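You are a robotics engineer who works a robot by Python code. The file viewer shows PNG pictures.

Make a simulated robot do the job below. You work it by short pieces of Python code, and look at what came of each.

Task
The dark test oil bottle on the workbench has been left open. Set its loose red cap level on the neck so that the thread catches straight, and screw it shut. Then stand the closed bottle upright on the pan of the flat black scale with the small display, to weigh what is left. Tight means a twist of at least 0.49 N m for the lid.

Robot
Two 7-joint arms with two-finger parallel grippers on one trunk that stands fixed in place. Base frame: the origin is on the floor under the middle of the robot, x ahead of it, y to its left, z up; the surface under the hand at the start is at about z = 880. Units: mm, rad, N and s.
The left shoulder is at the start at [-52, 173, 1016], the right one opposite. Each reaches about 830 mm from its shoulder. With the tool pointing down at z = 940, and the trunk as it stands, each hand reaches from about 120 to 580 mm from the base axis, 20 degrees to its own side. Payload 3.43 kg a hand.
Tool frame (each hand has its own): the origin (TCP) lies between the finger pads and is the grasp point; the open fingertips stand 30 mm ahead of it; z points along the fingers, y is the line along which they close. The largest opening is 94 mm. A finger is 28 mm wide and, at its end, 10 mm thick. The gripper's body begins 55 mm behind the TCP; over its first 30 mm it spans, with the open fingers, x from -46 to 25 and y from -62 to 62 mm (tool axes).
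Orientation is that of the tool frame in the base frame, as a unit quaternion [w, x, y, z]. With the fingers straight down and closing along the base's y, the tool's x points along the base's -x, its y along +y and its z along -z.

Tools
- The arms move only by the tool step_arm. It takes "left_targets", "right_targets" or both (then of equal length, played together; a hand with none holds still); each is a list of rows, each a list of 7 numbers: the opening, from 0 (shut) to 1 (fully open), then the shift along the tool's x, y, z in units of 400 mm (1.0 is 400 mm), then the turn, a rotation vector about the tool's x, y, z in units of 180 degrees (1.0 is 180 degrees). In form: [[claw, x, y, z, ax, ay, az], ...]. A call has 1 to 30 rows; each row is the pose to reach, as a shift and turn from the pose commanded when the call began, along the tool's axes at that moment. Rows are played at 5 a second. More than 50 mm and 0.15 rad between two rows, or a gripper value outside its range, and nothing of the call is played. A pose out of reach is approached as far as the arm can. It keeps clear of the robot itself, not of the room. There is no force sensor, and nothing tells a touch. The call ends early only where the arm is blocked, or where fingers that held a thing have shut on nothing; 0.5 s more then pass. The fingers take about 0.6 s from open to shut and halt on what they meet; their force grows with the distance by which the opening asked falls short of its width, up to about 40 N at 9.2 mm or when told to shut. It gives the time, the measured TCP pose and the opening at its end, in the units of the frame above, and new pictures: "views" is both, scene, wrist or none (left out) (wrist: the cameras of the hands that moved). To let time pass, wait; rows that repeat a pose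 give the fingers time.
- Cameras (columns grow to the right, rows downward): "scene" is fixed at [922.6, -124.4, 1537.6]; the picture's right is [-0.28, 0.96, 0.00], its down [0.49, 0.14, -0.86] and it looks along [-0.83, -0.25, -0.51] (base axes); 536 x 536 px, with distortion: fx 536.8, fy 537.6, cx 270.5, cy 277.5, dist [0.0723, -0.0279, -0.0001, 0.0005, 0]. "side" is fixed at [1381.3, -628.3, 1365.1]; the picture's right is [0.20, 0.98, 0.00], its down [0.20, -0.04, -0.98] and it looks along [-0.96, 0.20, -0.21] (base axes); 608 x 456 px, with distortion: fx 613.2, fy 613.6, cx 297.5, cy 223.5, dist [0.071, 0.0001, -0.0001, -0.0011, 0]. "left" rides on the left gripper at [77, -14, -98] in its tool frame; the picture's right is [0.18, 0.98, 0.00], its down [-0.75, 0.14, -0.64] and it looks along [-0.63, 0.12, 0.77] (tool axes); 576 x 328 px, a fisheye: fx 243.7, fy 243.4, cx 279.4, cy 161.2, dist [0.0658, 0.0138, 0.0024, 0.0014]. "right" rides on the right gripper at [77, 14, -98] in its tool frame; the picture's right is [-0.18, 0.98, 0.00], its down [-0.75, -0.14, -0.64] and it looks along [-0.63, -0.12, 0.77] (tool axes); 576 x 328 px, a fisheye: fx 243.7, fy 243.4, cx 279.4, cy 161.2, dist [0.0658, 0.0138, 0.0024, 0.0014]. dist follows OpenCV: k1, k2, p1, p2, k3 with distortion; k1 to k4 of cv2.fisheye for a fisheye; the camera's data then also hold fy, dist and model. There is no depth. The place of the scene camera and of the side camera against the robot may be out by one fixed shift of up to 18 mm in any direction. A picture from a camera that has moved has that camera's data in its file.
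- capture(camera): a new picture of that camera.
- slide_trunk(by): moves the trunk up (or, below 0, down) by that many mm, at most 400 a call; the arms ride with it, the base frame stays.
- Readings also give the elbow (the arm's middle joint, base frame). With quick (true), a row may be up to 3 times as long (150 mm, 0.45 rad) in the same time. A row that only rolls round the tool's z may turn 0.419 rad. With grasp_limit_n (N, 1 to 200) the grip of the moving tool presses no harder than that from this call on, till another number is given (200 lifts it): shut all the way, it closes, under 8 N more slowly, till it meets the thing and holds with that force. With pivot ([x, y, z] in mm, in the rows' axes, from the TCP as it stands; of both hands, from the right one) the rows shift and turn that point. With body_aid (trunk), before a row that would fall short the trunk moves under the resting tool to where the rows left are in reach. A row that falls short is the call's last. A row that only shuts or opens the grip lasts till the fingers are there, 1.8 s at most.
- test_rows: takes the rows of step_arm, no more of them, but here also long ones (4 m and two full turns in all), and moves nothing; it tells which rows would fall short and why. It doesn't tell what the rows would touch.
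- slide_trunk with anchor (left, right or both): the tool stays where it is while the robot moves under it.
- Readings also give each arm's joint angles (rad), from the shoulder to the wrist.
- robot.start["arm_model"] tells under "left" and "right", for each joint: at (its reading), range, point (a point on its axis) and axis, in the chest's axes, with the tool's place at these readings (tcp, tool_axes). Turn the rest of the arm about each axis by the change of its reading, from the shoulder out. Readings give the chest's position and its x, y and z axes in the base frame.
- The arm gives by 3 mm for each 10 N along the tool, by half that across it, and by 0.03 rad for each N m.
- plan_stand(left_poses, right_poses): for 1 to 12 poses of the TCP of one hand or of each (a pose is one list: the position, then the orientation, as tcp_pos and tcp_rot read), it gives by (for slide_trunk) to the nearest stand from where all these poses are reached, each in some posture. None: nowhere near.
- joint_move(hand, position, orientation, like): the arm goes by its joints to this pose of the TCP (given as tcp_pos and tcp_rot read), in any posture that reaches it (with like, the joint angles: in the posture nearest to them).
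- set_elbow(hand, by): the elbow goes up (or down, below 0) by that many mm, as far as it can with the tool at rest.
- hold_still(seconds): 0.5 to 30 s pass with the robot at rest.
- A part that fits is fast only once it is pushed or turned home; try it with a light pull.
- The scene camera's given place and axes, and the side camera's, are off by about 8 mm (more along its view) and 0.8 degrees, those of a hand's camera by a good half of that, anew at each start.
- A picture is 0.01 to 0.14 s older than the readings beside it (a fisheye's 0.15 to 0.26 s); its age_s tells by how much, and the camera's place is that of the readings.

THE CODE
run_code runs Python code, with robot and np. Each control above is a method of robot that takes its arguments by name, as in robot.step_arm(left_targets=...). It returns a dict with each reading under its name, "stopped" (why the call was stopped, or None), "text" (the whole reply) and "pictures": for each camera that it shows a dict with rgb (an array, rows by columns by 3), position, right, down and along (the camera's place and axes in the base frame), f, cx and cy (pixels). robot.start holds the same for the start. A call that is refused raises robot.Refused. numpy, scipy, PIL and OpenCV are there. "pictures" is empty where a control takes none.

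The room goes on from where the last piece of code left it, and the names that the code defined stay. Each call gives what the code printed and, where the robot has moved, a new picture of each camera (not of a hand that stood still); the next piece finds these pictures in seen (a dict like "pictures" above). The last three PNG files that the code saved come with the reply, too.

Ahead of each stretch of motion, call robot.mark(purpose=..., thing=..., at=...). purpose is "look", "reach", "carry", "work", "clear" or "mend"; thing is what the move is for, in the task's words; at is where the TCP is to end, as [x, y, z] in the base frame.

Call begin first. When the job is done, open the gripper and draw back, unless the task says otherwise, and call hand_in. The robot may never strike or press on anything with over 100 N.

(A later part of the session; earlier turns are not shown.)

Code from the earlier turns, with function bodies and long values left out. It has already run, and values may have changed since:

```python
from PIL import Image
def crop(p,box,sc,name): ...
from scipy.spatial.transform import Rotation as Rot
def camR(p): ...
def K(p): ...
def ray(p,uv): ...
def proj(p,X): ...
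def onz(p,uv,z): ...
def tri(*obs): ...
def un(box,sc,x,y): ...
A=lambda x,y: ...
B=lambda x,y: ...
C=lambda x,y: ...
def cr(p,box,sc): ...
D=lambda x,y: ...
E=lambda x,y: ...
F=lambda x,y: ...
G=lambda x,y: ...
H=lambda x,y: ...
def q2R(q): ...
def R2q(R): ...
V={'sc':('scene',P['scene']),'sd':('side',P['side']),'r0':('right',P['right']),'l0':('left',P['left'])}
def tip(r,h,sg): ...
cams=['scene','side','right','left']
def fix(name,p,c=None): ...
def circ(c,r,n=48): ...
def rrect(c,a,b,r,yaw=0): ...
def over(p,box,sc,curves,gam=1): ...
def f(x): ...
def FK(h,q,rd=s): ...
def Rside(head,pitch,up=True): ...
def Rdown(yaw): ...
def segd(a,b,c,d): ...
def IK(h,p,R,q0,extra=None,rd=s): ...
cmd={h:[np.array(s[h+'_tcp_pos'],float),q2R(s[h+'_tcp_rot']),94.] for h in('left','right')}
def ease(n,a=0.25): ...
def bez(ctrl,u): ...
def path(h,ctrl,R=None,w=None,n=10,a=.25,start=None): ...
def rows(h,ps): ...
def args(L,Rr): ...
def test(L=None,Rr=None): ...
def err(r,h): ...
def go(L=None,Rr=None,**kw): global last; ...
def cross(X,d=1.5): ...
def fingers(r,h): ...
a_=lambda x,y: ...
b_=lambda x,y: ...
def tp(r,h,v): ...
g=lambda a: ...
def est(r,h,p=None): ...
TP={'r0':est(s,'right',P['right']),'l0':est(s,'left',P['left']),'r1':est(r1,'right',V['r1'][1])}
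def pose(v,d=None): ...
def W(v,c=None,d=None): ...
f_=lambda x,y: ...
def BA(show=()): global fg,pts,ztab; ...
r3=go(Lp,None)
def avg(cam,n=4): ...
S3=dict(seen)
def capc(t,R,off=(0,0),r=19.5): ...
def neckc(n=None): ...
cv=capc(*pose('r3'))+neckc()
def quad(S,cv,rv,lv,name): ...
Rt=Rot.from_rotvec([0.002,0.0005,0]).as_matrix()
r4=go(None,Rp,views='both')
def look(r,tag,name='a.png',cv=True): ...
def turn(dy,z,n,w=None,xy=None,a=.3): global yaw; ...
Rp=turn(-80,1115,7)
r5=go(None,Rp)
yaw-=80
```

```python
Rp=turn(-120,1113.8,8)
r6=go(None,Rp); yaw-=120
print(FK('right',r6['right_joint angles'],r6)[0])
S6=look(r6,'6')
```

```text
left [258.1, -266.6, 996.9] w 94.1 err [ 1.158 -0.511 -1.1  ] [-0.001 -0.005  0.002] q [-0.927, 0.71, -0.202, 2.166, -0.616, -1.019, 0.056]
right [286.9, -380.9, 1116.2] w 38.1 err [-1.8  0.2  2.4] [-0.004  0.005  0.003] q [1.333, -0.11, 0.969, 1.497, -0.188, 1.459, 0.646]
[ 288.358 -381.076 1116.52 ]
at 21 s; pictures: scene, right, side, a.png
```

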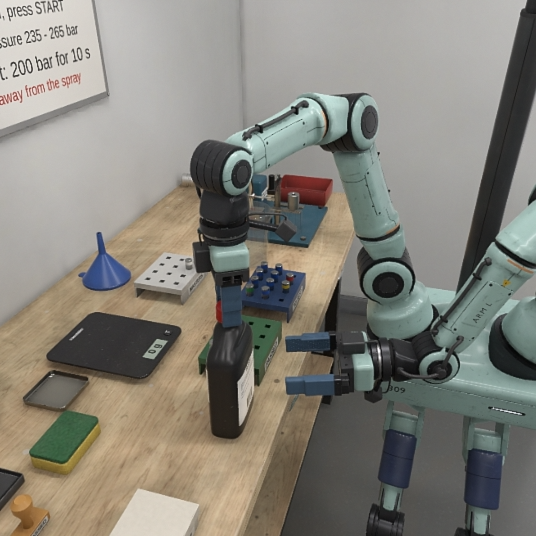

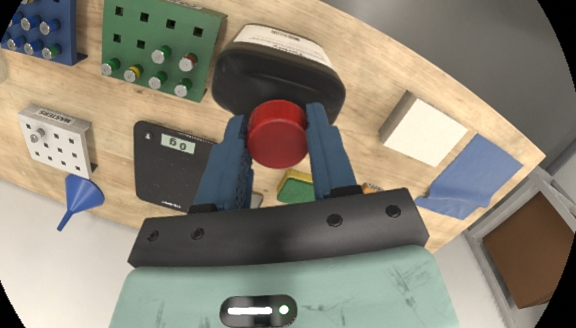

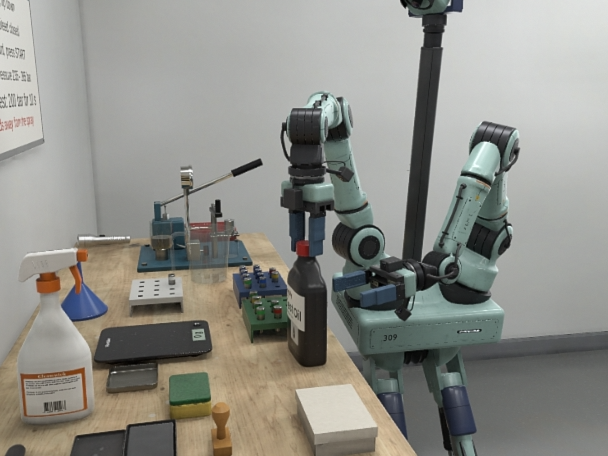

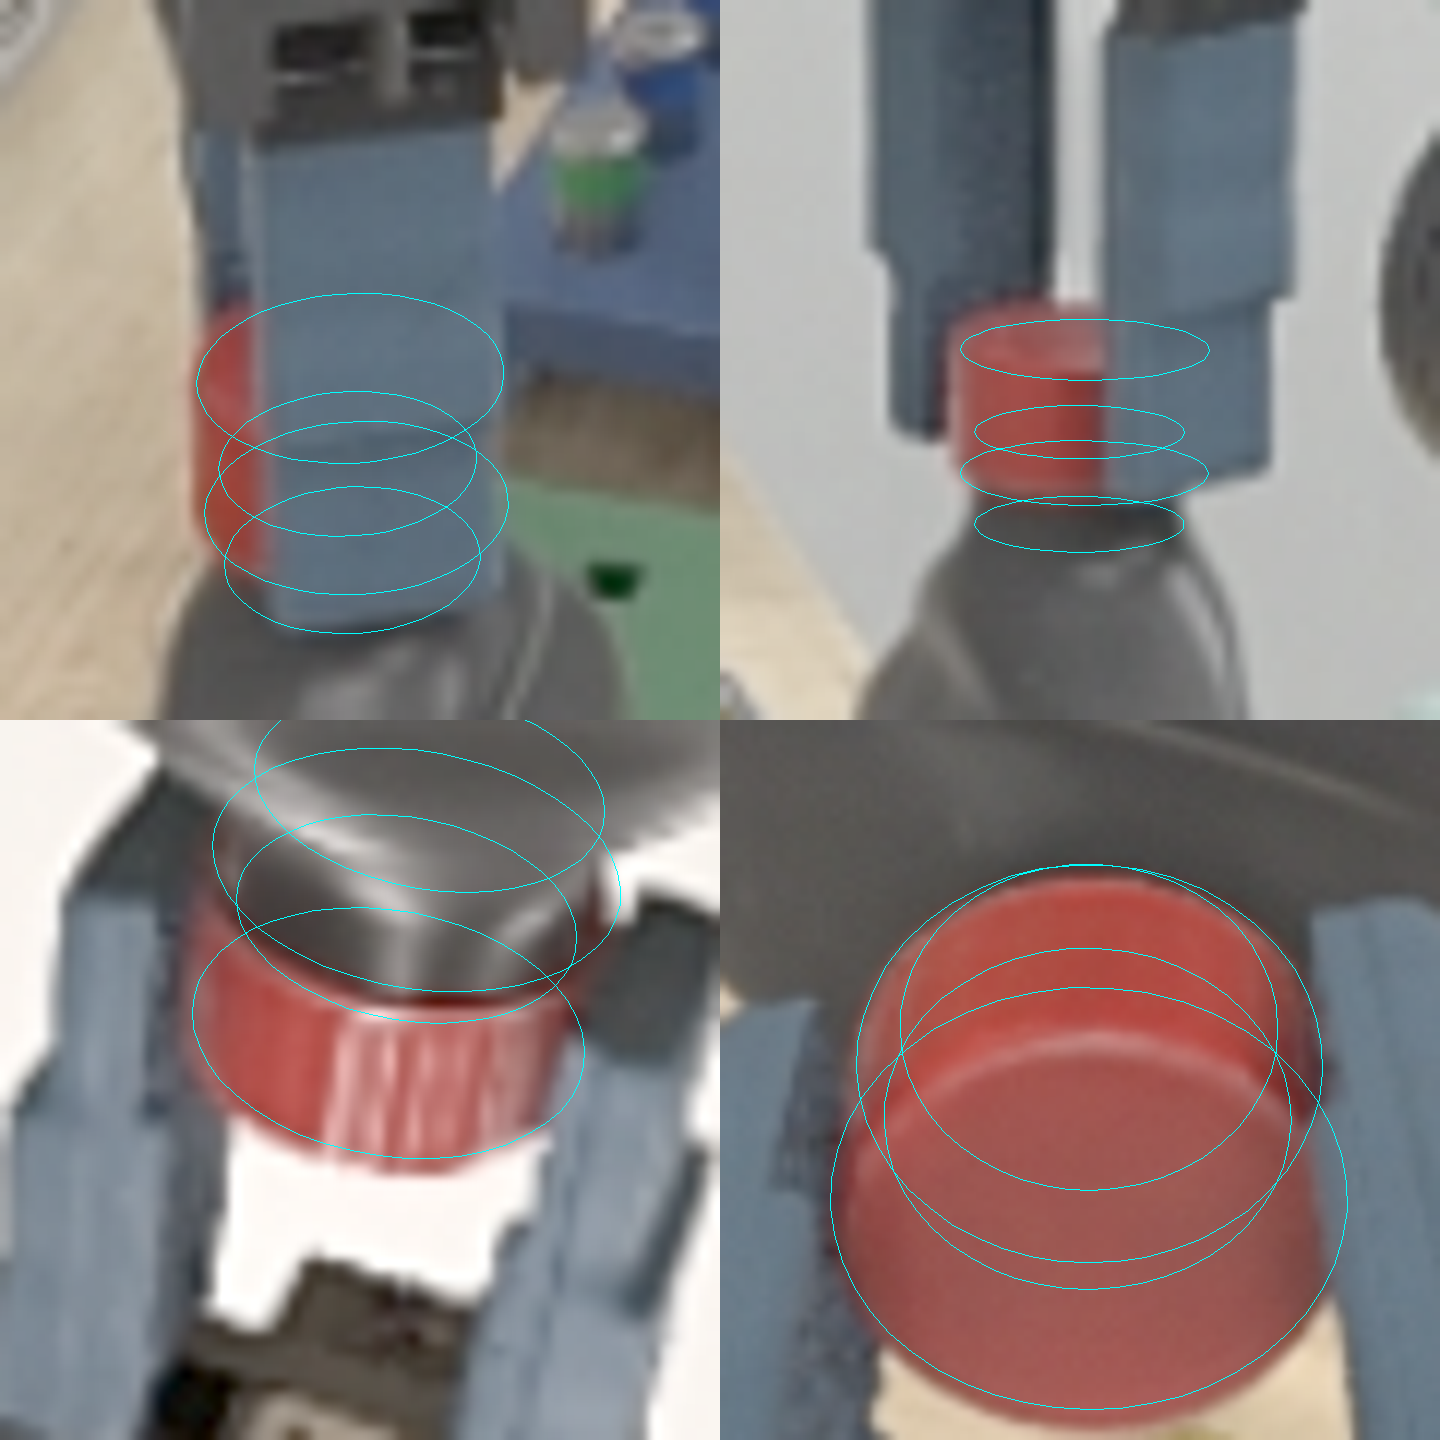

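```python
Rp=turn(-124,1112.8,8)
r7=go(None,Rp); yaw-=124
print(FK('right',r7['right_joint angles'],r7)[0])
S7=look(r7,'7')
```

```text
left [258.3, -266.4, 996.9] w 94.1 err [ 1.358 -0.311 -1.1  ] [ 0.    -0.006  0.003] q [-0.927, 0.71, -0.202, 2.166, -0.616, -1.019, 0.056]
right [288.3, -380.8, 1115.8] w 38.1 err [-0.4  0.3  3. ] [-0.002 -0.001  0.006] q [1.791, -0.279, 1.199, 1.499, 0.044, 1.44, 2.599]
[ 288.712 -381.964 1115.638]
at 23 s; pictures: scene, right, side, a.png
```

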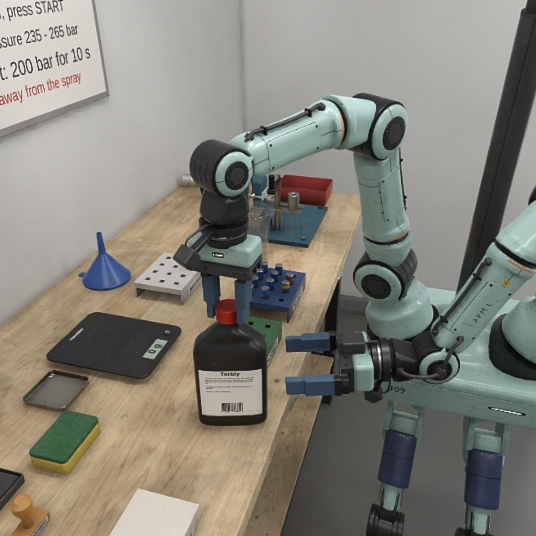

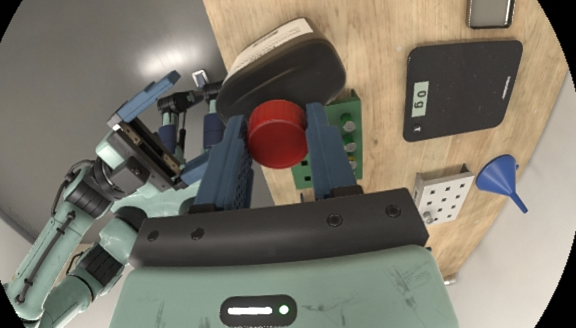

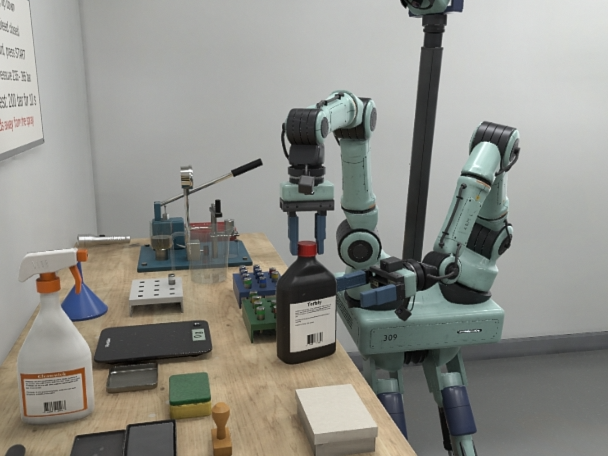

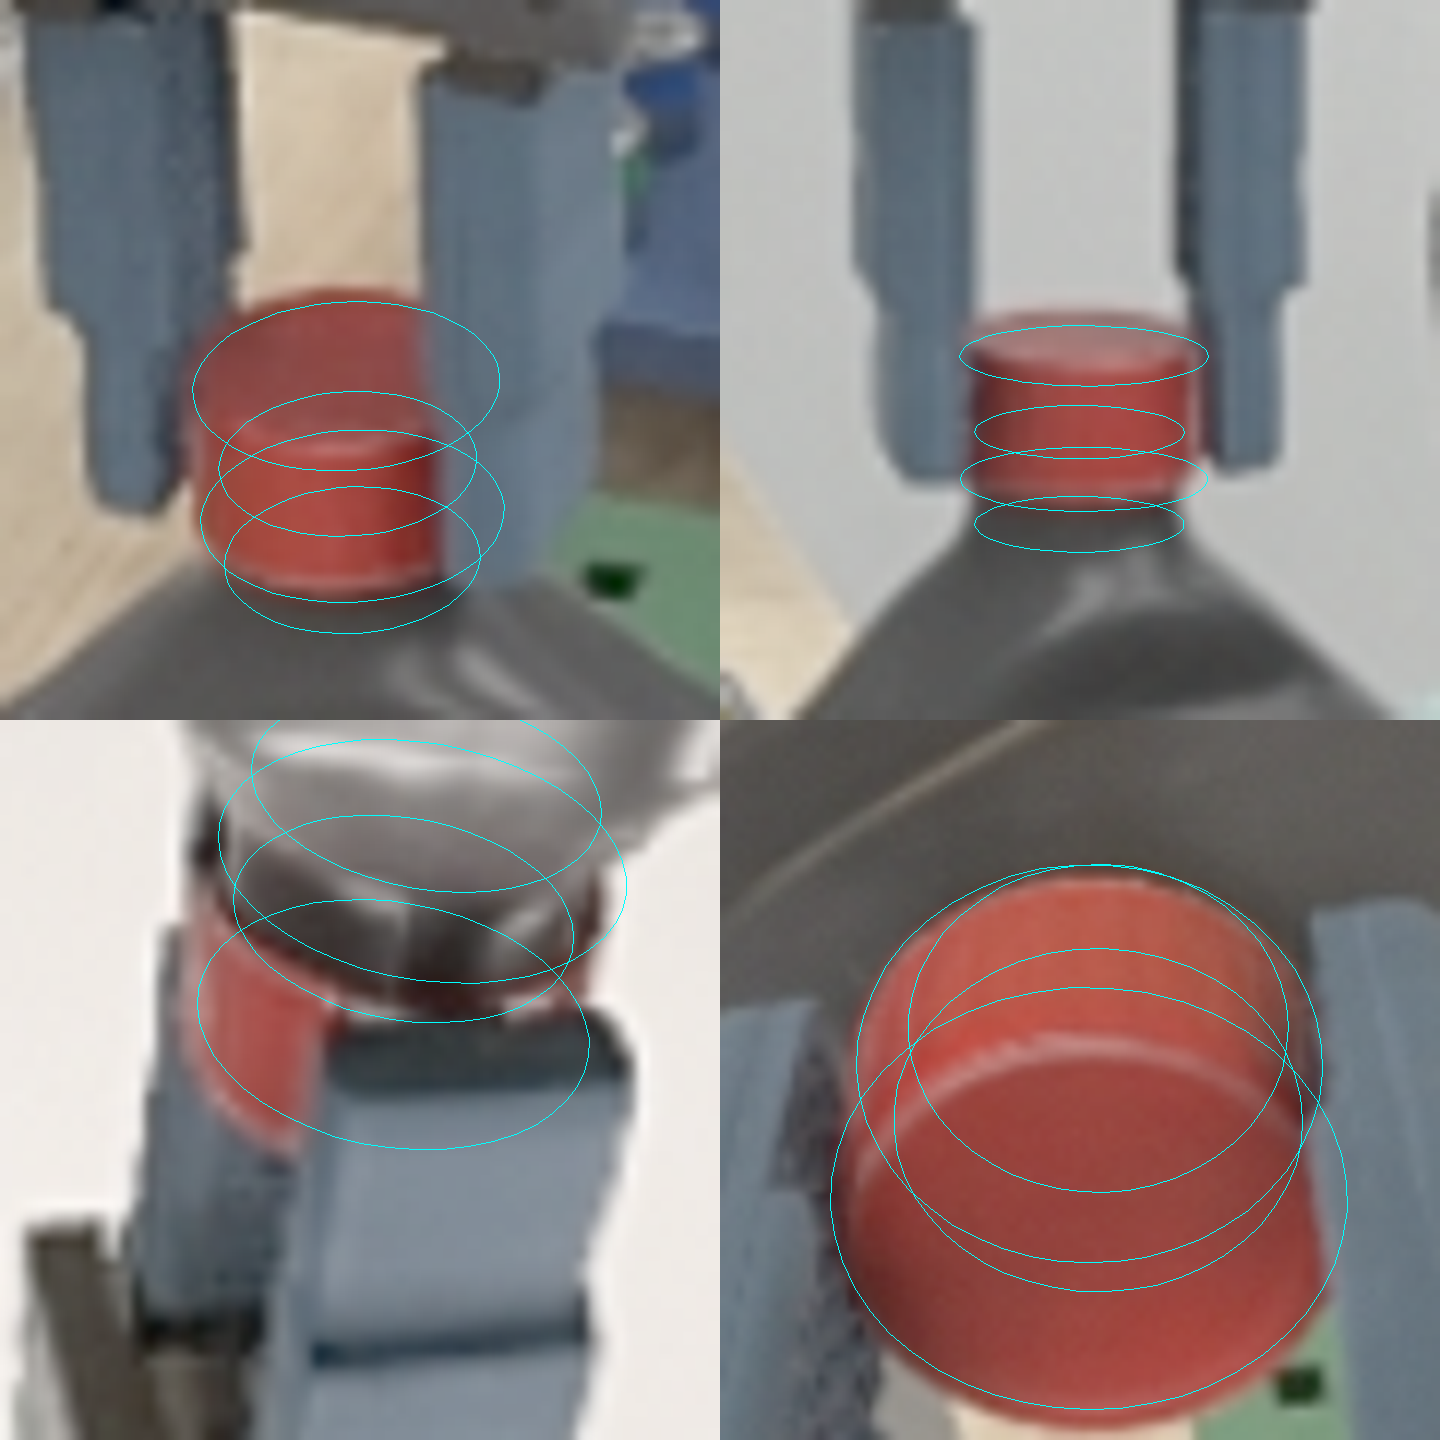

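```python
def bott(c,yw,zs=(882,1023)): return [rrect([c[0],c[1],z],57,25.3,15,np.radians(yw)) for z in zs]
cv=bott([288,-382],-60)
im=Image.new('RGB',(1500,900)); im.paste(over(fix('scene',S7['scene']),(180,310,280,435),7,cv,.7),(0,0)); im.paste(over(fix('side',S7['side']),(260,245,360,370),7,cv,.7),(720,0)); im.save('a.png')
im=Image.new('RGB',(1560,900)); im.paste(over(W('l7'),(190,0,370,210),4,cv,.7),(0,0)); im.paste(over(W('r7'),(200,0,360,140),5,cv,.7),(740,0)); im.save('b.png')
```

```text
at 23 s; pictures: a.png, b.png
```

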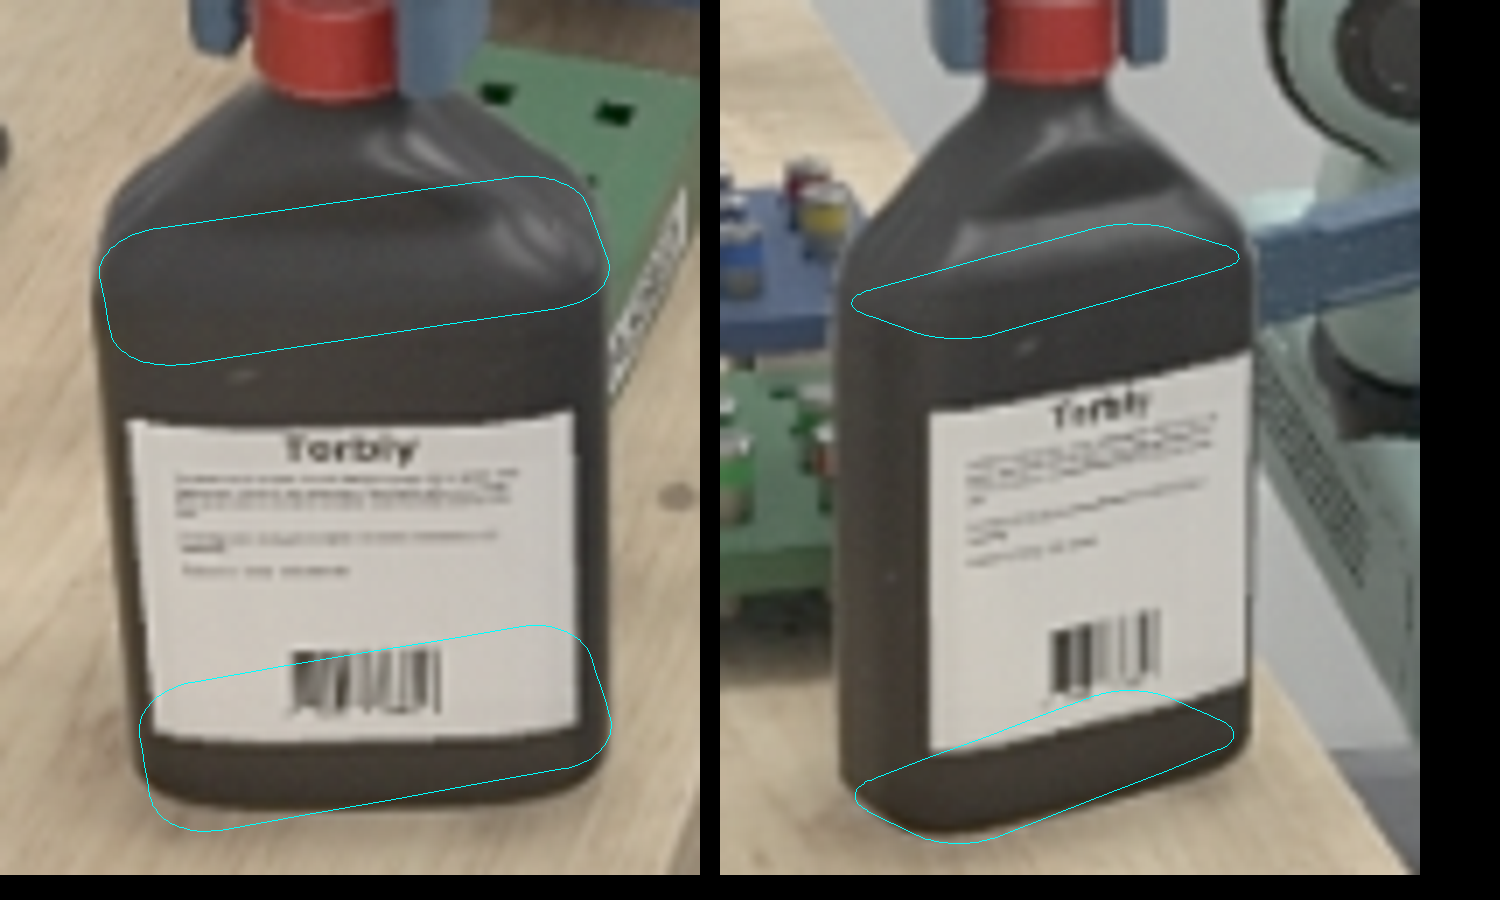

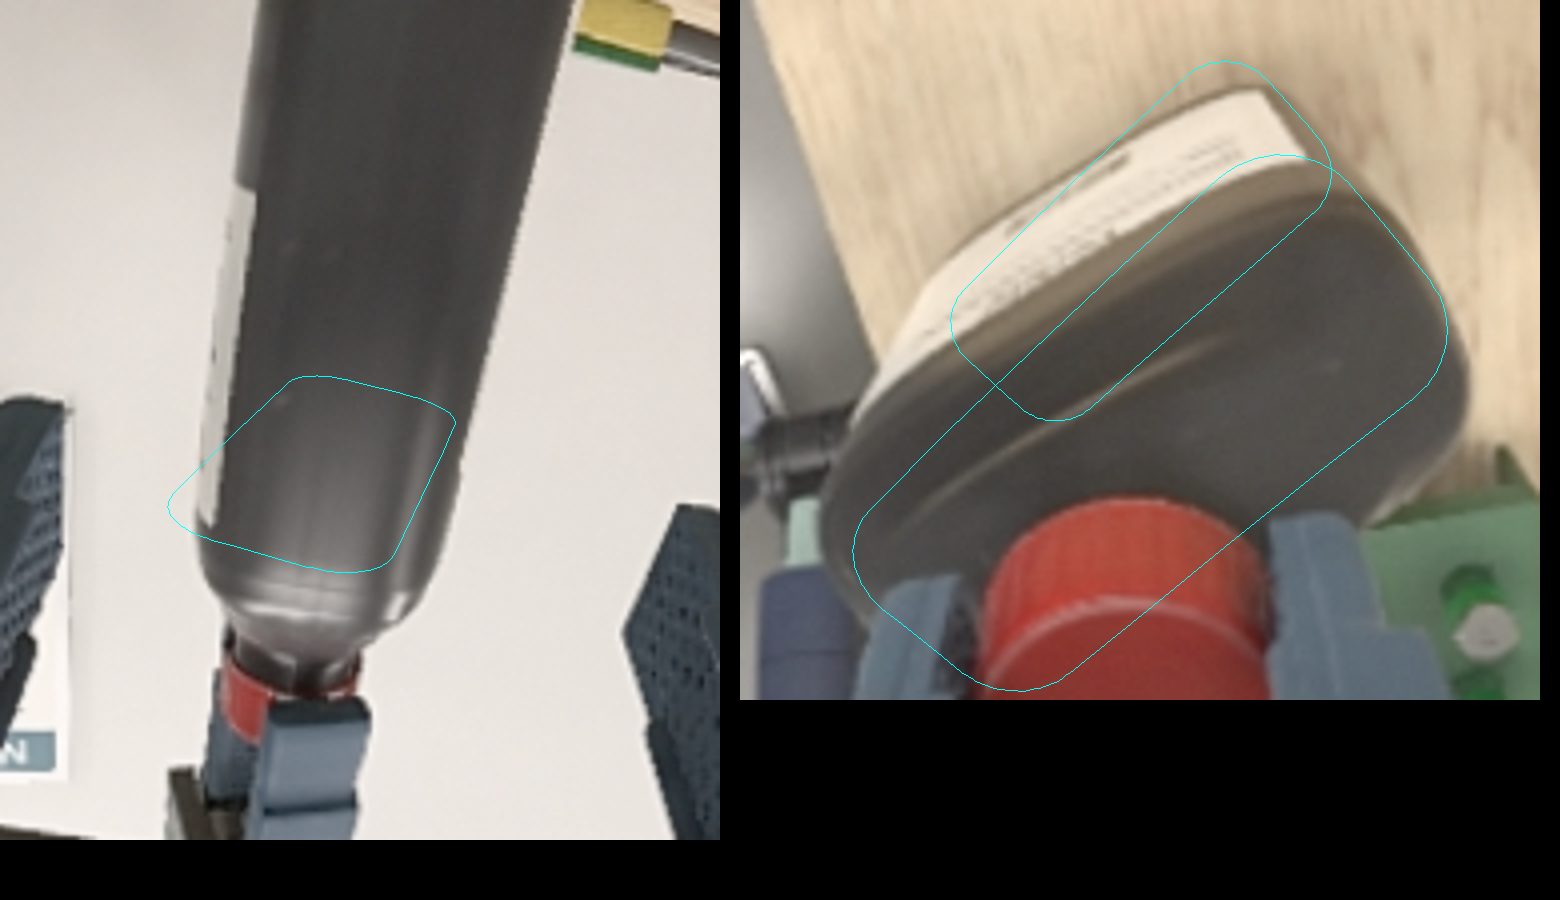

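```python
sc=fix('scene',S7['scene']); sd=fix('side',S7['side'])
u1=lambda x,y:un((180,310),7,x,y); u2=lambda x,y:un((260,245),7,x-720,y)
Lc=[tri((sc,u1(*a)),(sd,u2(*b))) for a,b in[((125,418),(929,413)),((573,410),(1251,352)),((156,732),(930,751)),((579,724),(1246,686))]]
for l in Lc:print(l)
for i in(0,2): d=Lc[i][0]-Lc[i+1][0];print(np.degrees(np.arctan2(d[1],d[0])),np.linalg.norm(d))
for a,b,z in[((125,418),(573,410),1002),((156,732),(579,724),906.5)]:
    p,q=onz(sc,u1(*a),z),onz(sc,u1(*b),z);d=p-q;print(p,q,np.degrees(np.arctan2(d[1],d[0])))
print(pts['lab1'],pts['lab2'])
```

```text
(array([ 327.958, -423.155, 1001.438]), [0.1, 0.1])
(array([ 296.797, -327.121, 1001.221]), [0.1, 0.1])
(array([ 326.983, -422.64 ,  905.962]), [0.6, 0.6])
(array([ 294.484, -327.04 ,  903.161]), [0.4, 0.4])
-72.02298139071809 100.96358591709085
-71.22470965879958 101.01202789693896
[ 328.694 -422.746 1002.   ] [ 297.578 -326.913 1002.   ] -72.01168866593186
[ 328.142 -421.81   906.5  ] [ 297.334 -326.306  906.5  ] -72.12070885843961
[ 334.547 -353.604 1001.229] [ 333.662 -353.822  905.897]
at 23 s; pictures: none, as the robot has not moved
```

```python
hd=np.array([np.cos(np.radians(-72)),np.sin(np.radians(-72)),0])
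tg=np.array([288,-382,995])-19*hd
robot.mark(purpose='reach',thing='test oil bottle',at=list(tg))
tg=tg-[1.0,-0.3,0]
Lp=path('left',[tg-60*hd,tg],Rside(-72.1,5,False),84,n=7,a=.35)
Lp.append([Lp[-1][0],Lp[-1][1],0])
r8=go(Lp,None)
S8=look(r8,'8')
for d in(15,25,35): test(None,turn(-d,1112.8,5))
```

```text
left [283.3, -362.7, 993.8] w 60.8 err [ 2.171  0.93  -1.2  ] [-0.002 -0.007  0.006] q [-1.0, 0.915, -0.141, 1.817, -0.445, -0.852, 0.049]
right [288.4, -380.8, 1115.8] w 38.1 err [-0.3  0.3  3. ] [-0.002 -0.001  0.002] q [1.791, -0.281, 1.197, 1.499, 0.045, 1.44, 2.604]
every row is in reach
every row is in reach
every row is in reach
at 26 s; pictures: scene, left, side, a.png
```

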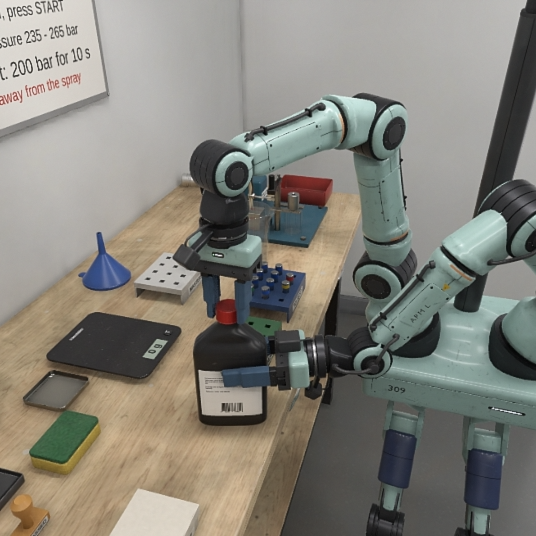

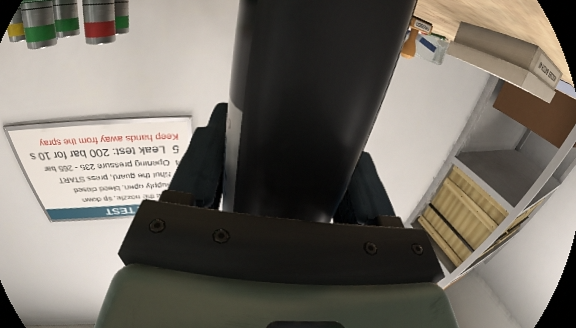

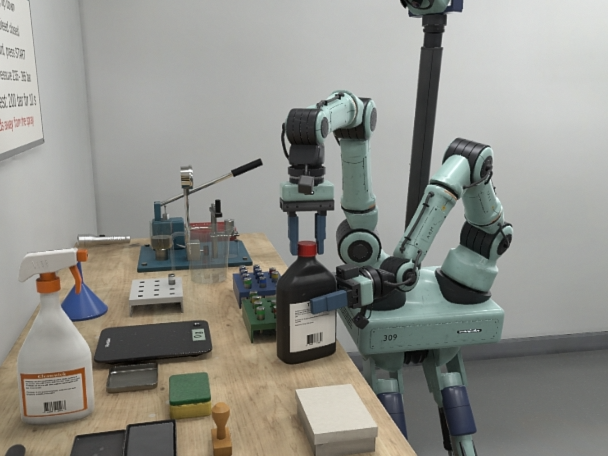

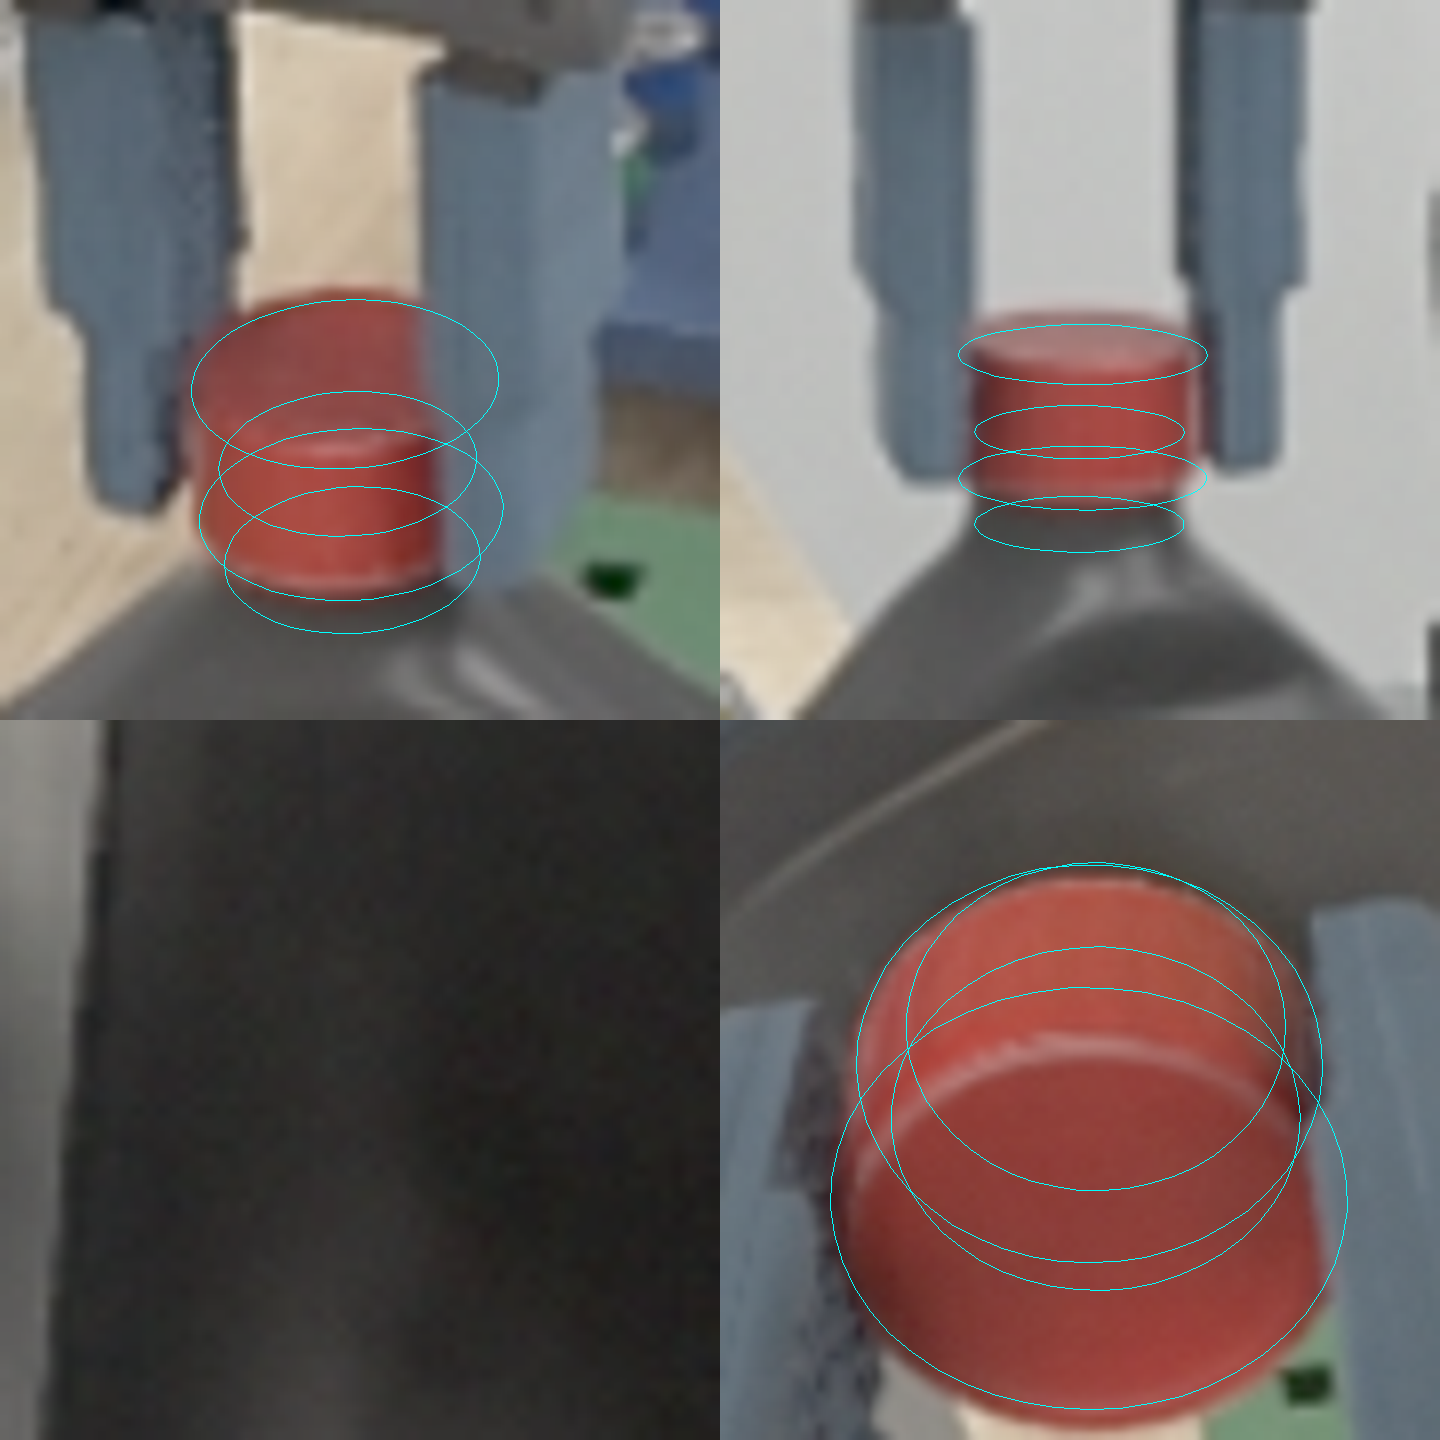

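```python
robot.mark(purpose='work',thing='red cap',at=[288,-382,1115])
Rp=turn(-22,1113.3,4)
r9=go(None,Rp); yaw-=22
S9=look(r9,'9',cv=False)
print(r9['right_elbow'],r9['chest position'])
```

```text
left [283.4, -362.3, 993.8] w 60.8 err [ 2.271  1.33  -1.2  ] [-0.002 -0.006 -0.022] q [-0.983, 0.915, -0.134, 1.81, -0.492, -0.846, 0.072]
right [288.1, -380.6, 1115.6] w 38.1 err [-0.6  0.5  2.3] [-0.002 -0.001  0.036] q [1.878, -0.353, 1.194, 1.501, 0.138, 1.447, 2.871]
[50.4, -200.6, 1320.0] [-81.8, 0.1, 1019.9]
at 27 s; pictures: scene, right, side, a.png
```

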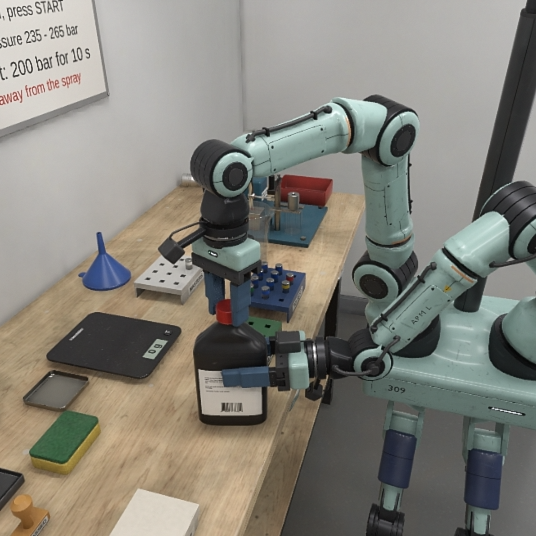

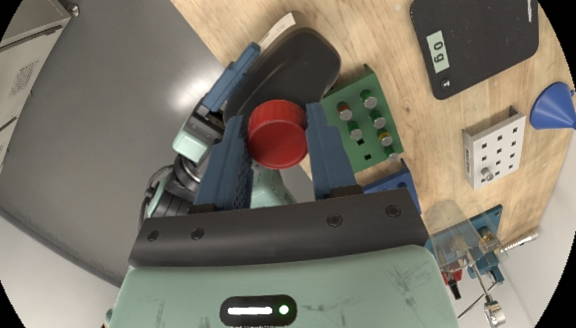

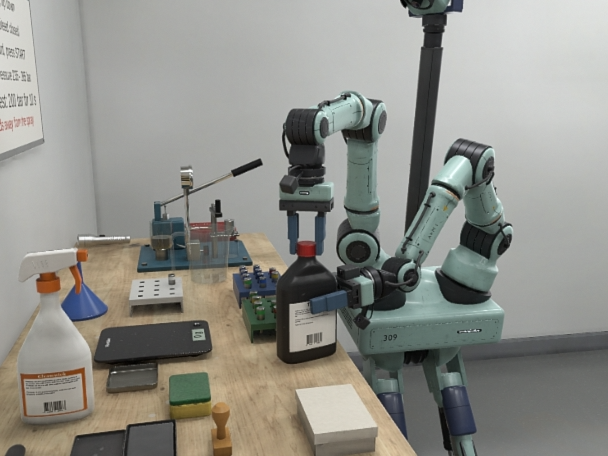

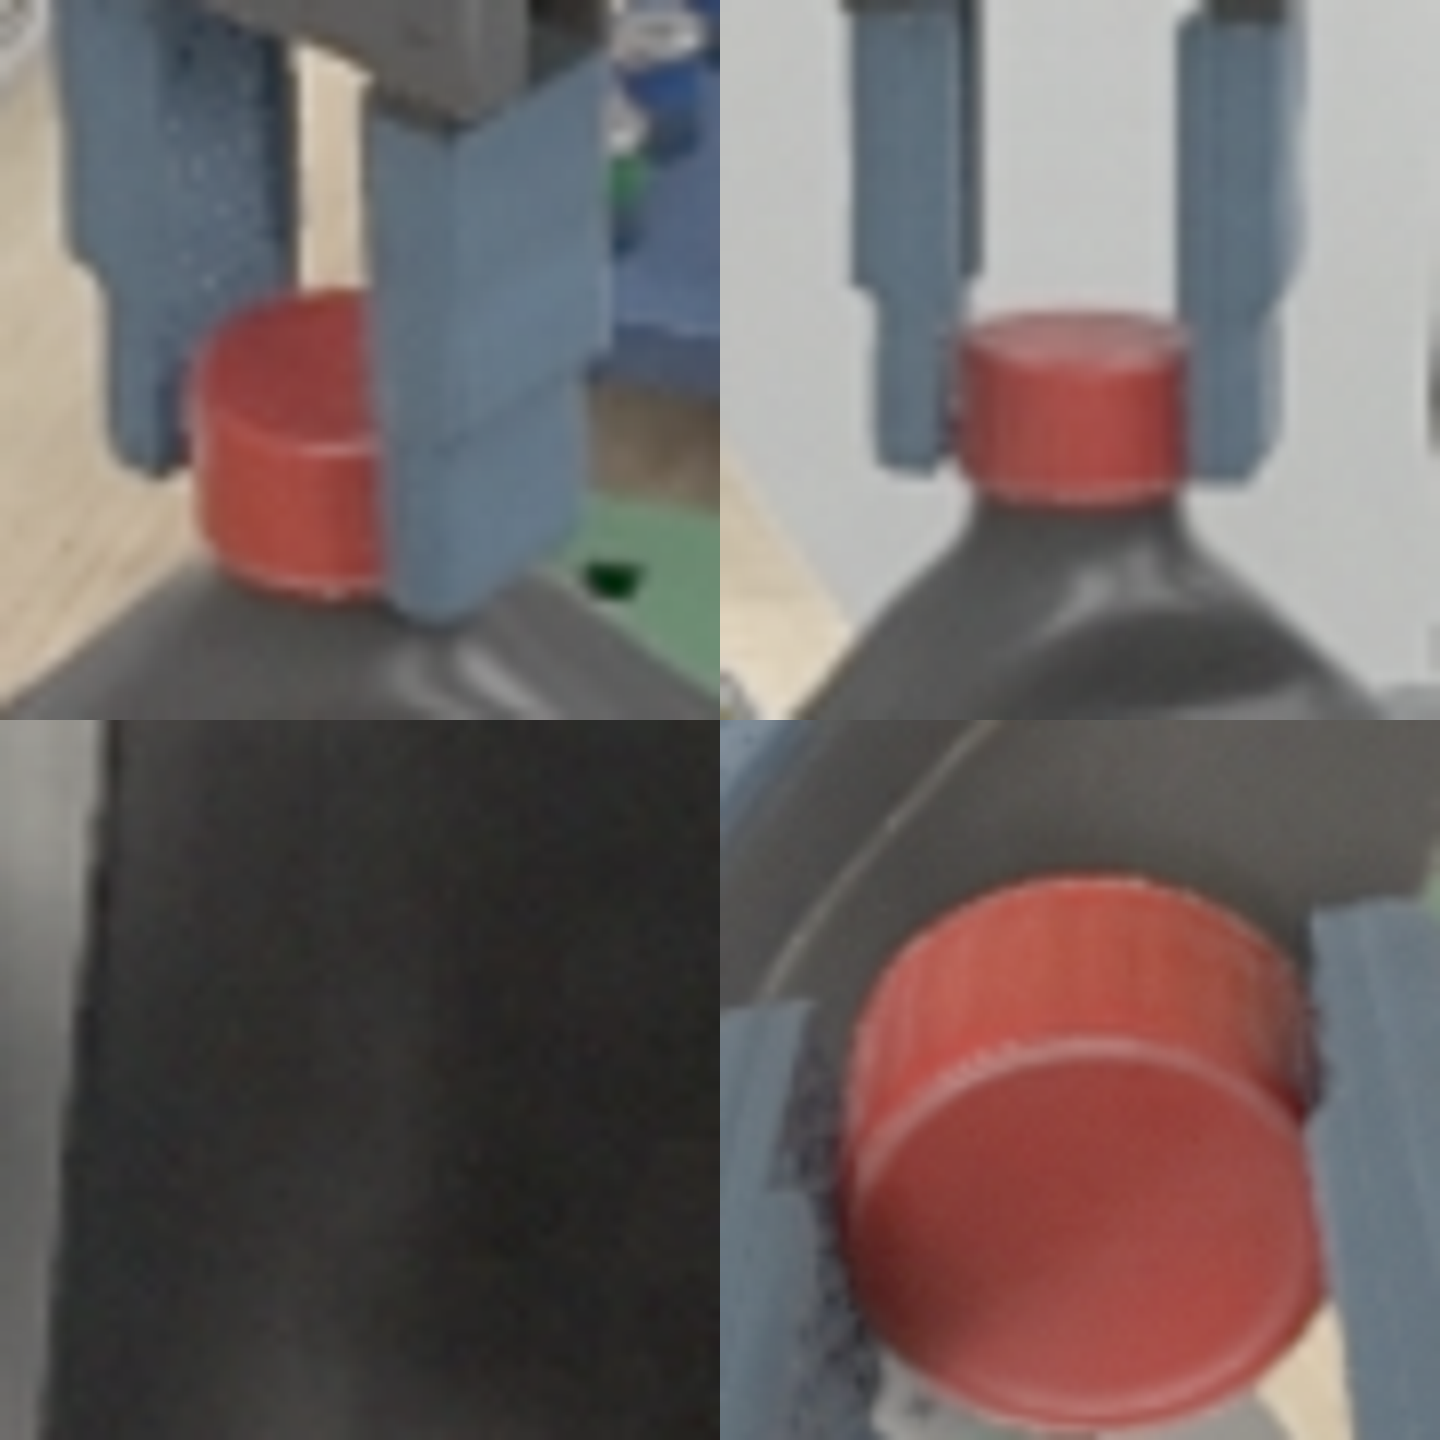

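```python
im=Image.new('RGB',(1500,720)); im.paste(over(W('l3'),(230,155,290,215),12,[],.35),(0,0)); im.paste(over(fix('side',avg('side',6)),(287,230,327,270),18,[],.6),(740,0)); im.save('a.png')
pc=np.array([180,-668,897])
cv=[rrect(pc,84,107,15)]+bott([180,-683],-73,(897,))
im=Image.new('RGB',(1500,760)); im.paste(over(W('r7'),(390,10,545,160),5,cv,.7),(0,0)); im.paste(over(fix('scene',S9['scene']),(40,290,185,400),5,cv,.7),(775,0)); im.save('b.png')
print('funnel tip',tri((W('sc'),D(395,64)),(W('r7'),(525,211))))
print('spray',onz(W('sd'),(57,421),878))
```

```text
funnel tip (array([ -87.76 , -858.989,  990.612]), [1.6, 1.6])
spray [ 436.411 -813.774  878.   ]
at 27 s; pictures: a.png, b.png
```

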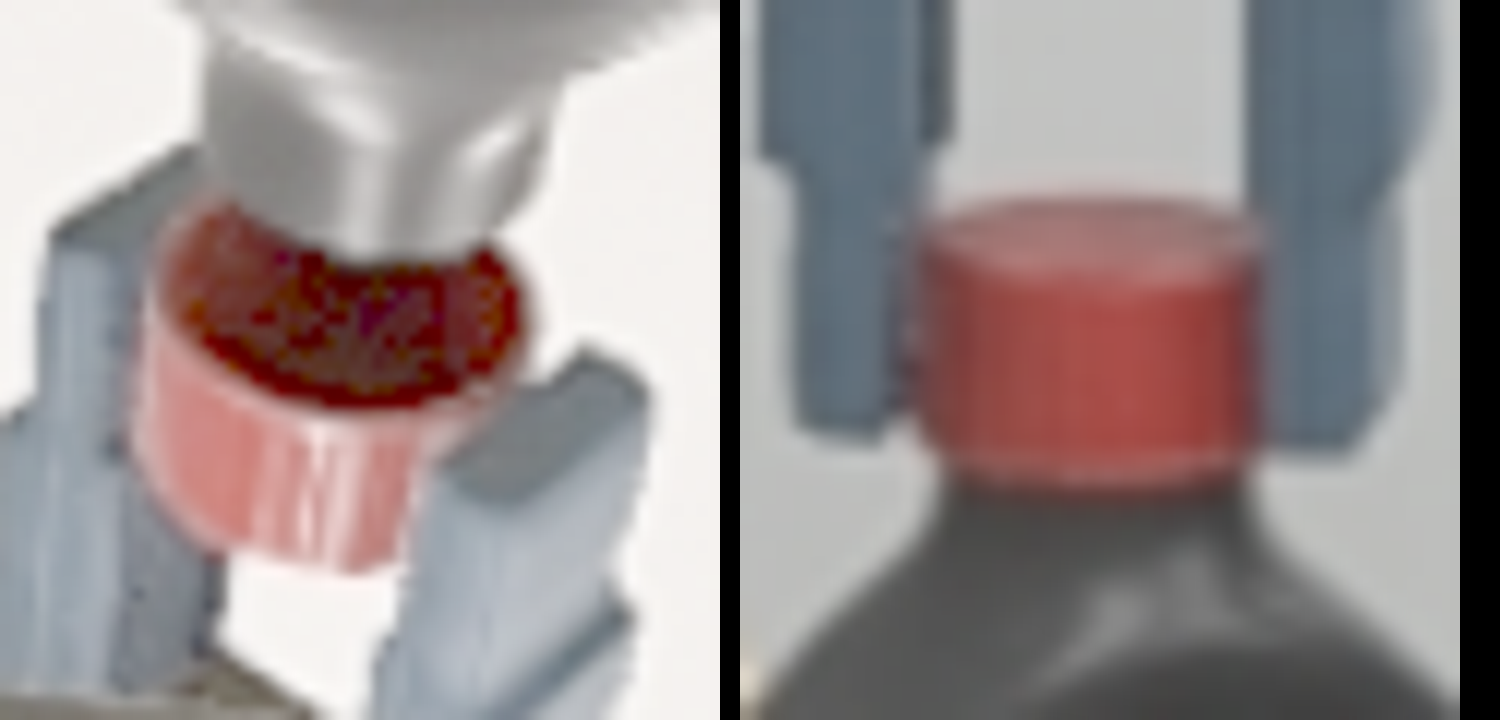

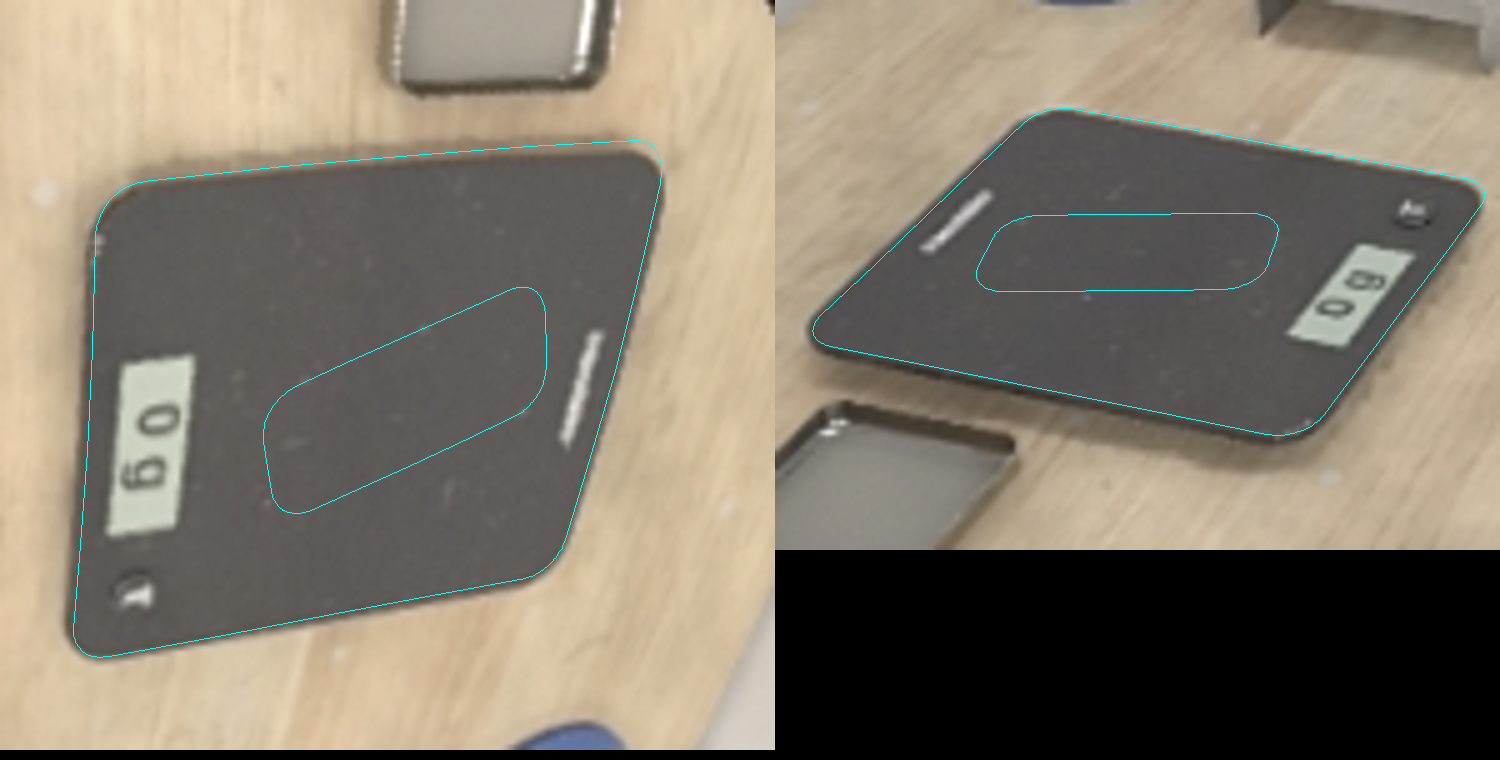

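```python
q=np.array(r9['right_joint angles'])
for q4 in(.04,.2,.3,.4,.5,.6,.7):
    q[3]=q4; js=FK('right',q,r9)[2]; print(q4,np.linalg.norm(js[5]-js[1]).round(1),end='; ')
print(r9['trunk travel left (down, up)'])
for xy in([180,-675],[178,-660],[175,-645]):
  for dy in(0,73):
    Rp=path('right',[[288,-382,1175],[280,-560,1165],xy+[1160],xy+[1135]],Rt@Rdown(yaw+dy),0,n=20)
    print(xy,dy,robot.test_rows(**args(None,Rp))['text'],'|',robot.plan_stand(right_poses=[xy+[1150]+R2q(Rdown(yaw+dy))])['text'])
```

```text
0.04 621.3; 0.2 624.0; 0.3 623.7; 0.4 621.8; 0.5 618.3; 0.6 613.3; 0.7 606.8; [-292.0, 44.0]
[180, -675] 0 right hand would fall short: row 7, 8, 9, 10, 11, 12, 13, 14, 15, 16, 17, 18, 19, 20 (row 7: joint 1 at its end (1 is at the shoulder); short by 12.0 mm and 0.0 rad; no clear posture reaches the last pose from here; it does with the tool turned by [-0.227, -0.471, 0.0] rad about the base axes; with body_aid the robot looks for a place from which the rows are in reach) | by: None
[180, -675] 73 right hand would fall short: row 7, 8, 9, 10, 11, 12, 13, 14, 15, 16, 17, 18, 19, 20 (row 7: joint 1 at its end (1 is at the shoulder); short by 12.0 mm and 0.035 rad; no clear posture reaches the last pose from here; it does with the tool turned by [-0.349, -0.384, 0.0] rad about the base axes; with body_aid the robot looks for a place from which the rows are in reach) | by: None
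[178, -660] 0 right hand would fall short: row 7, 8, 9, 10, 11, 12, 13, 14, 15, 16, 17, 18, 19, 20 (row 7: joint 1 at its end (1 is at the shoulder); short by 7.0 mm and 0.0 rad; no clear posture reaches the last pose from here; it does with the tool turned by [-0.227, -0.471, 0.0] rad about the base axes; with body_aid the robot looks for a place from which the rows are in reach) | by: None
[178, -660] 73 right hand would fall short: row 7, 8, 9, 10, 11, 12, 13, 14, 15, 16, 17, 18, 19, 20 (row 7: joint 1 at its end (1 is at the shoulder); short by 7.0 mm and 0.035 rad; no clear posture reaches the last pose from here; it does with the tool turned by [-0.349, -0.384, 0.0] rad about the base axes; with body_aid the robot looks for a place from which the rows are in reach) | by: None
[175, -645] 0 right hand would fall short: row 8, 9, 10, 11, 12, 13, 14, 15, 16, 17 (row 8: joint 1 at its end (1 is at the shoulder); short by 22.0 mm and 0.017 rad; another posture of the arm reaches the last pose; with body_aid the robot looks for a place from which the rows are in reach) | by: None
[175, -645] 73 right hand would fall short: row 8, 9, 10, 11, 12, 13, 14, 15, 16, 17, 18, 19, 20 (row 8: joint 1 at its end (1 is at the shoulder); short by 23.0 mm and 0.087 rad; another posture of the arm reaches the last pose; with body_aid the robot looks for a place from which the rows are in reach) | by: None
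at 27 s; pictures: scene, side
```

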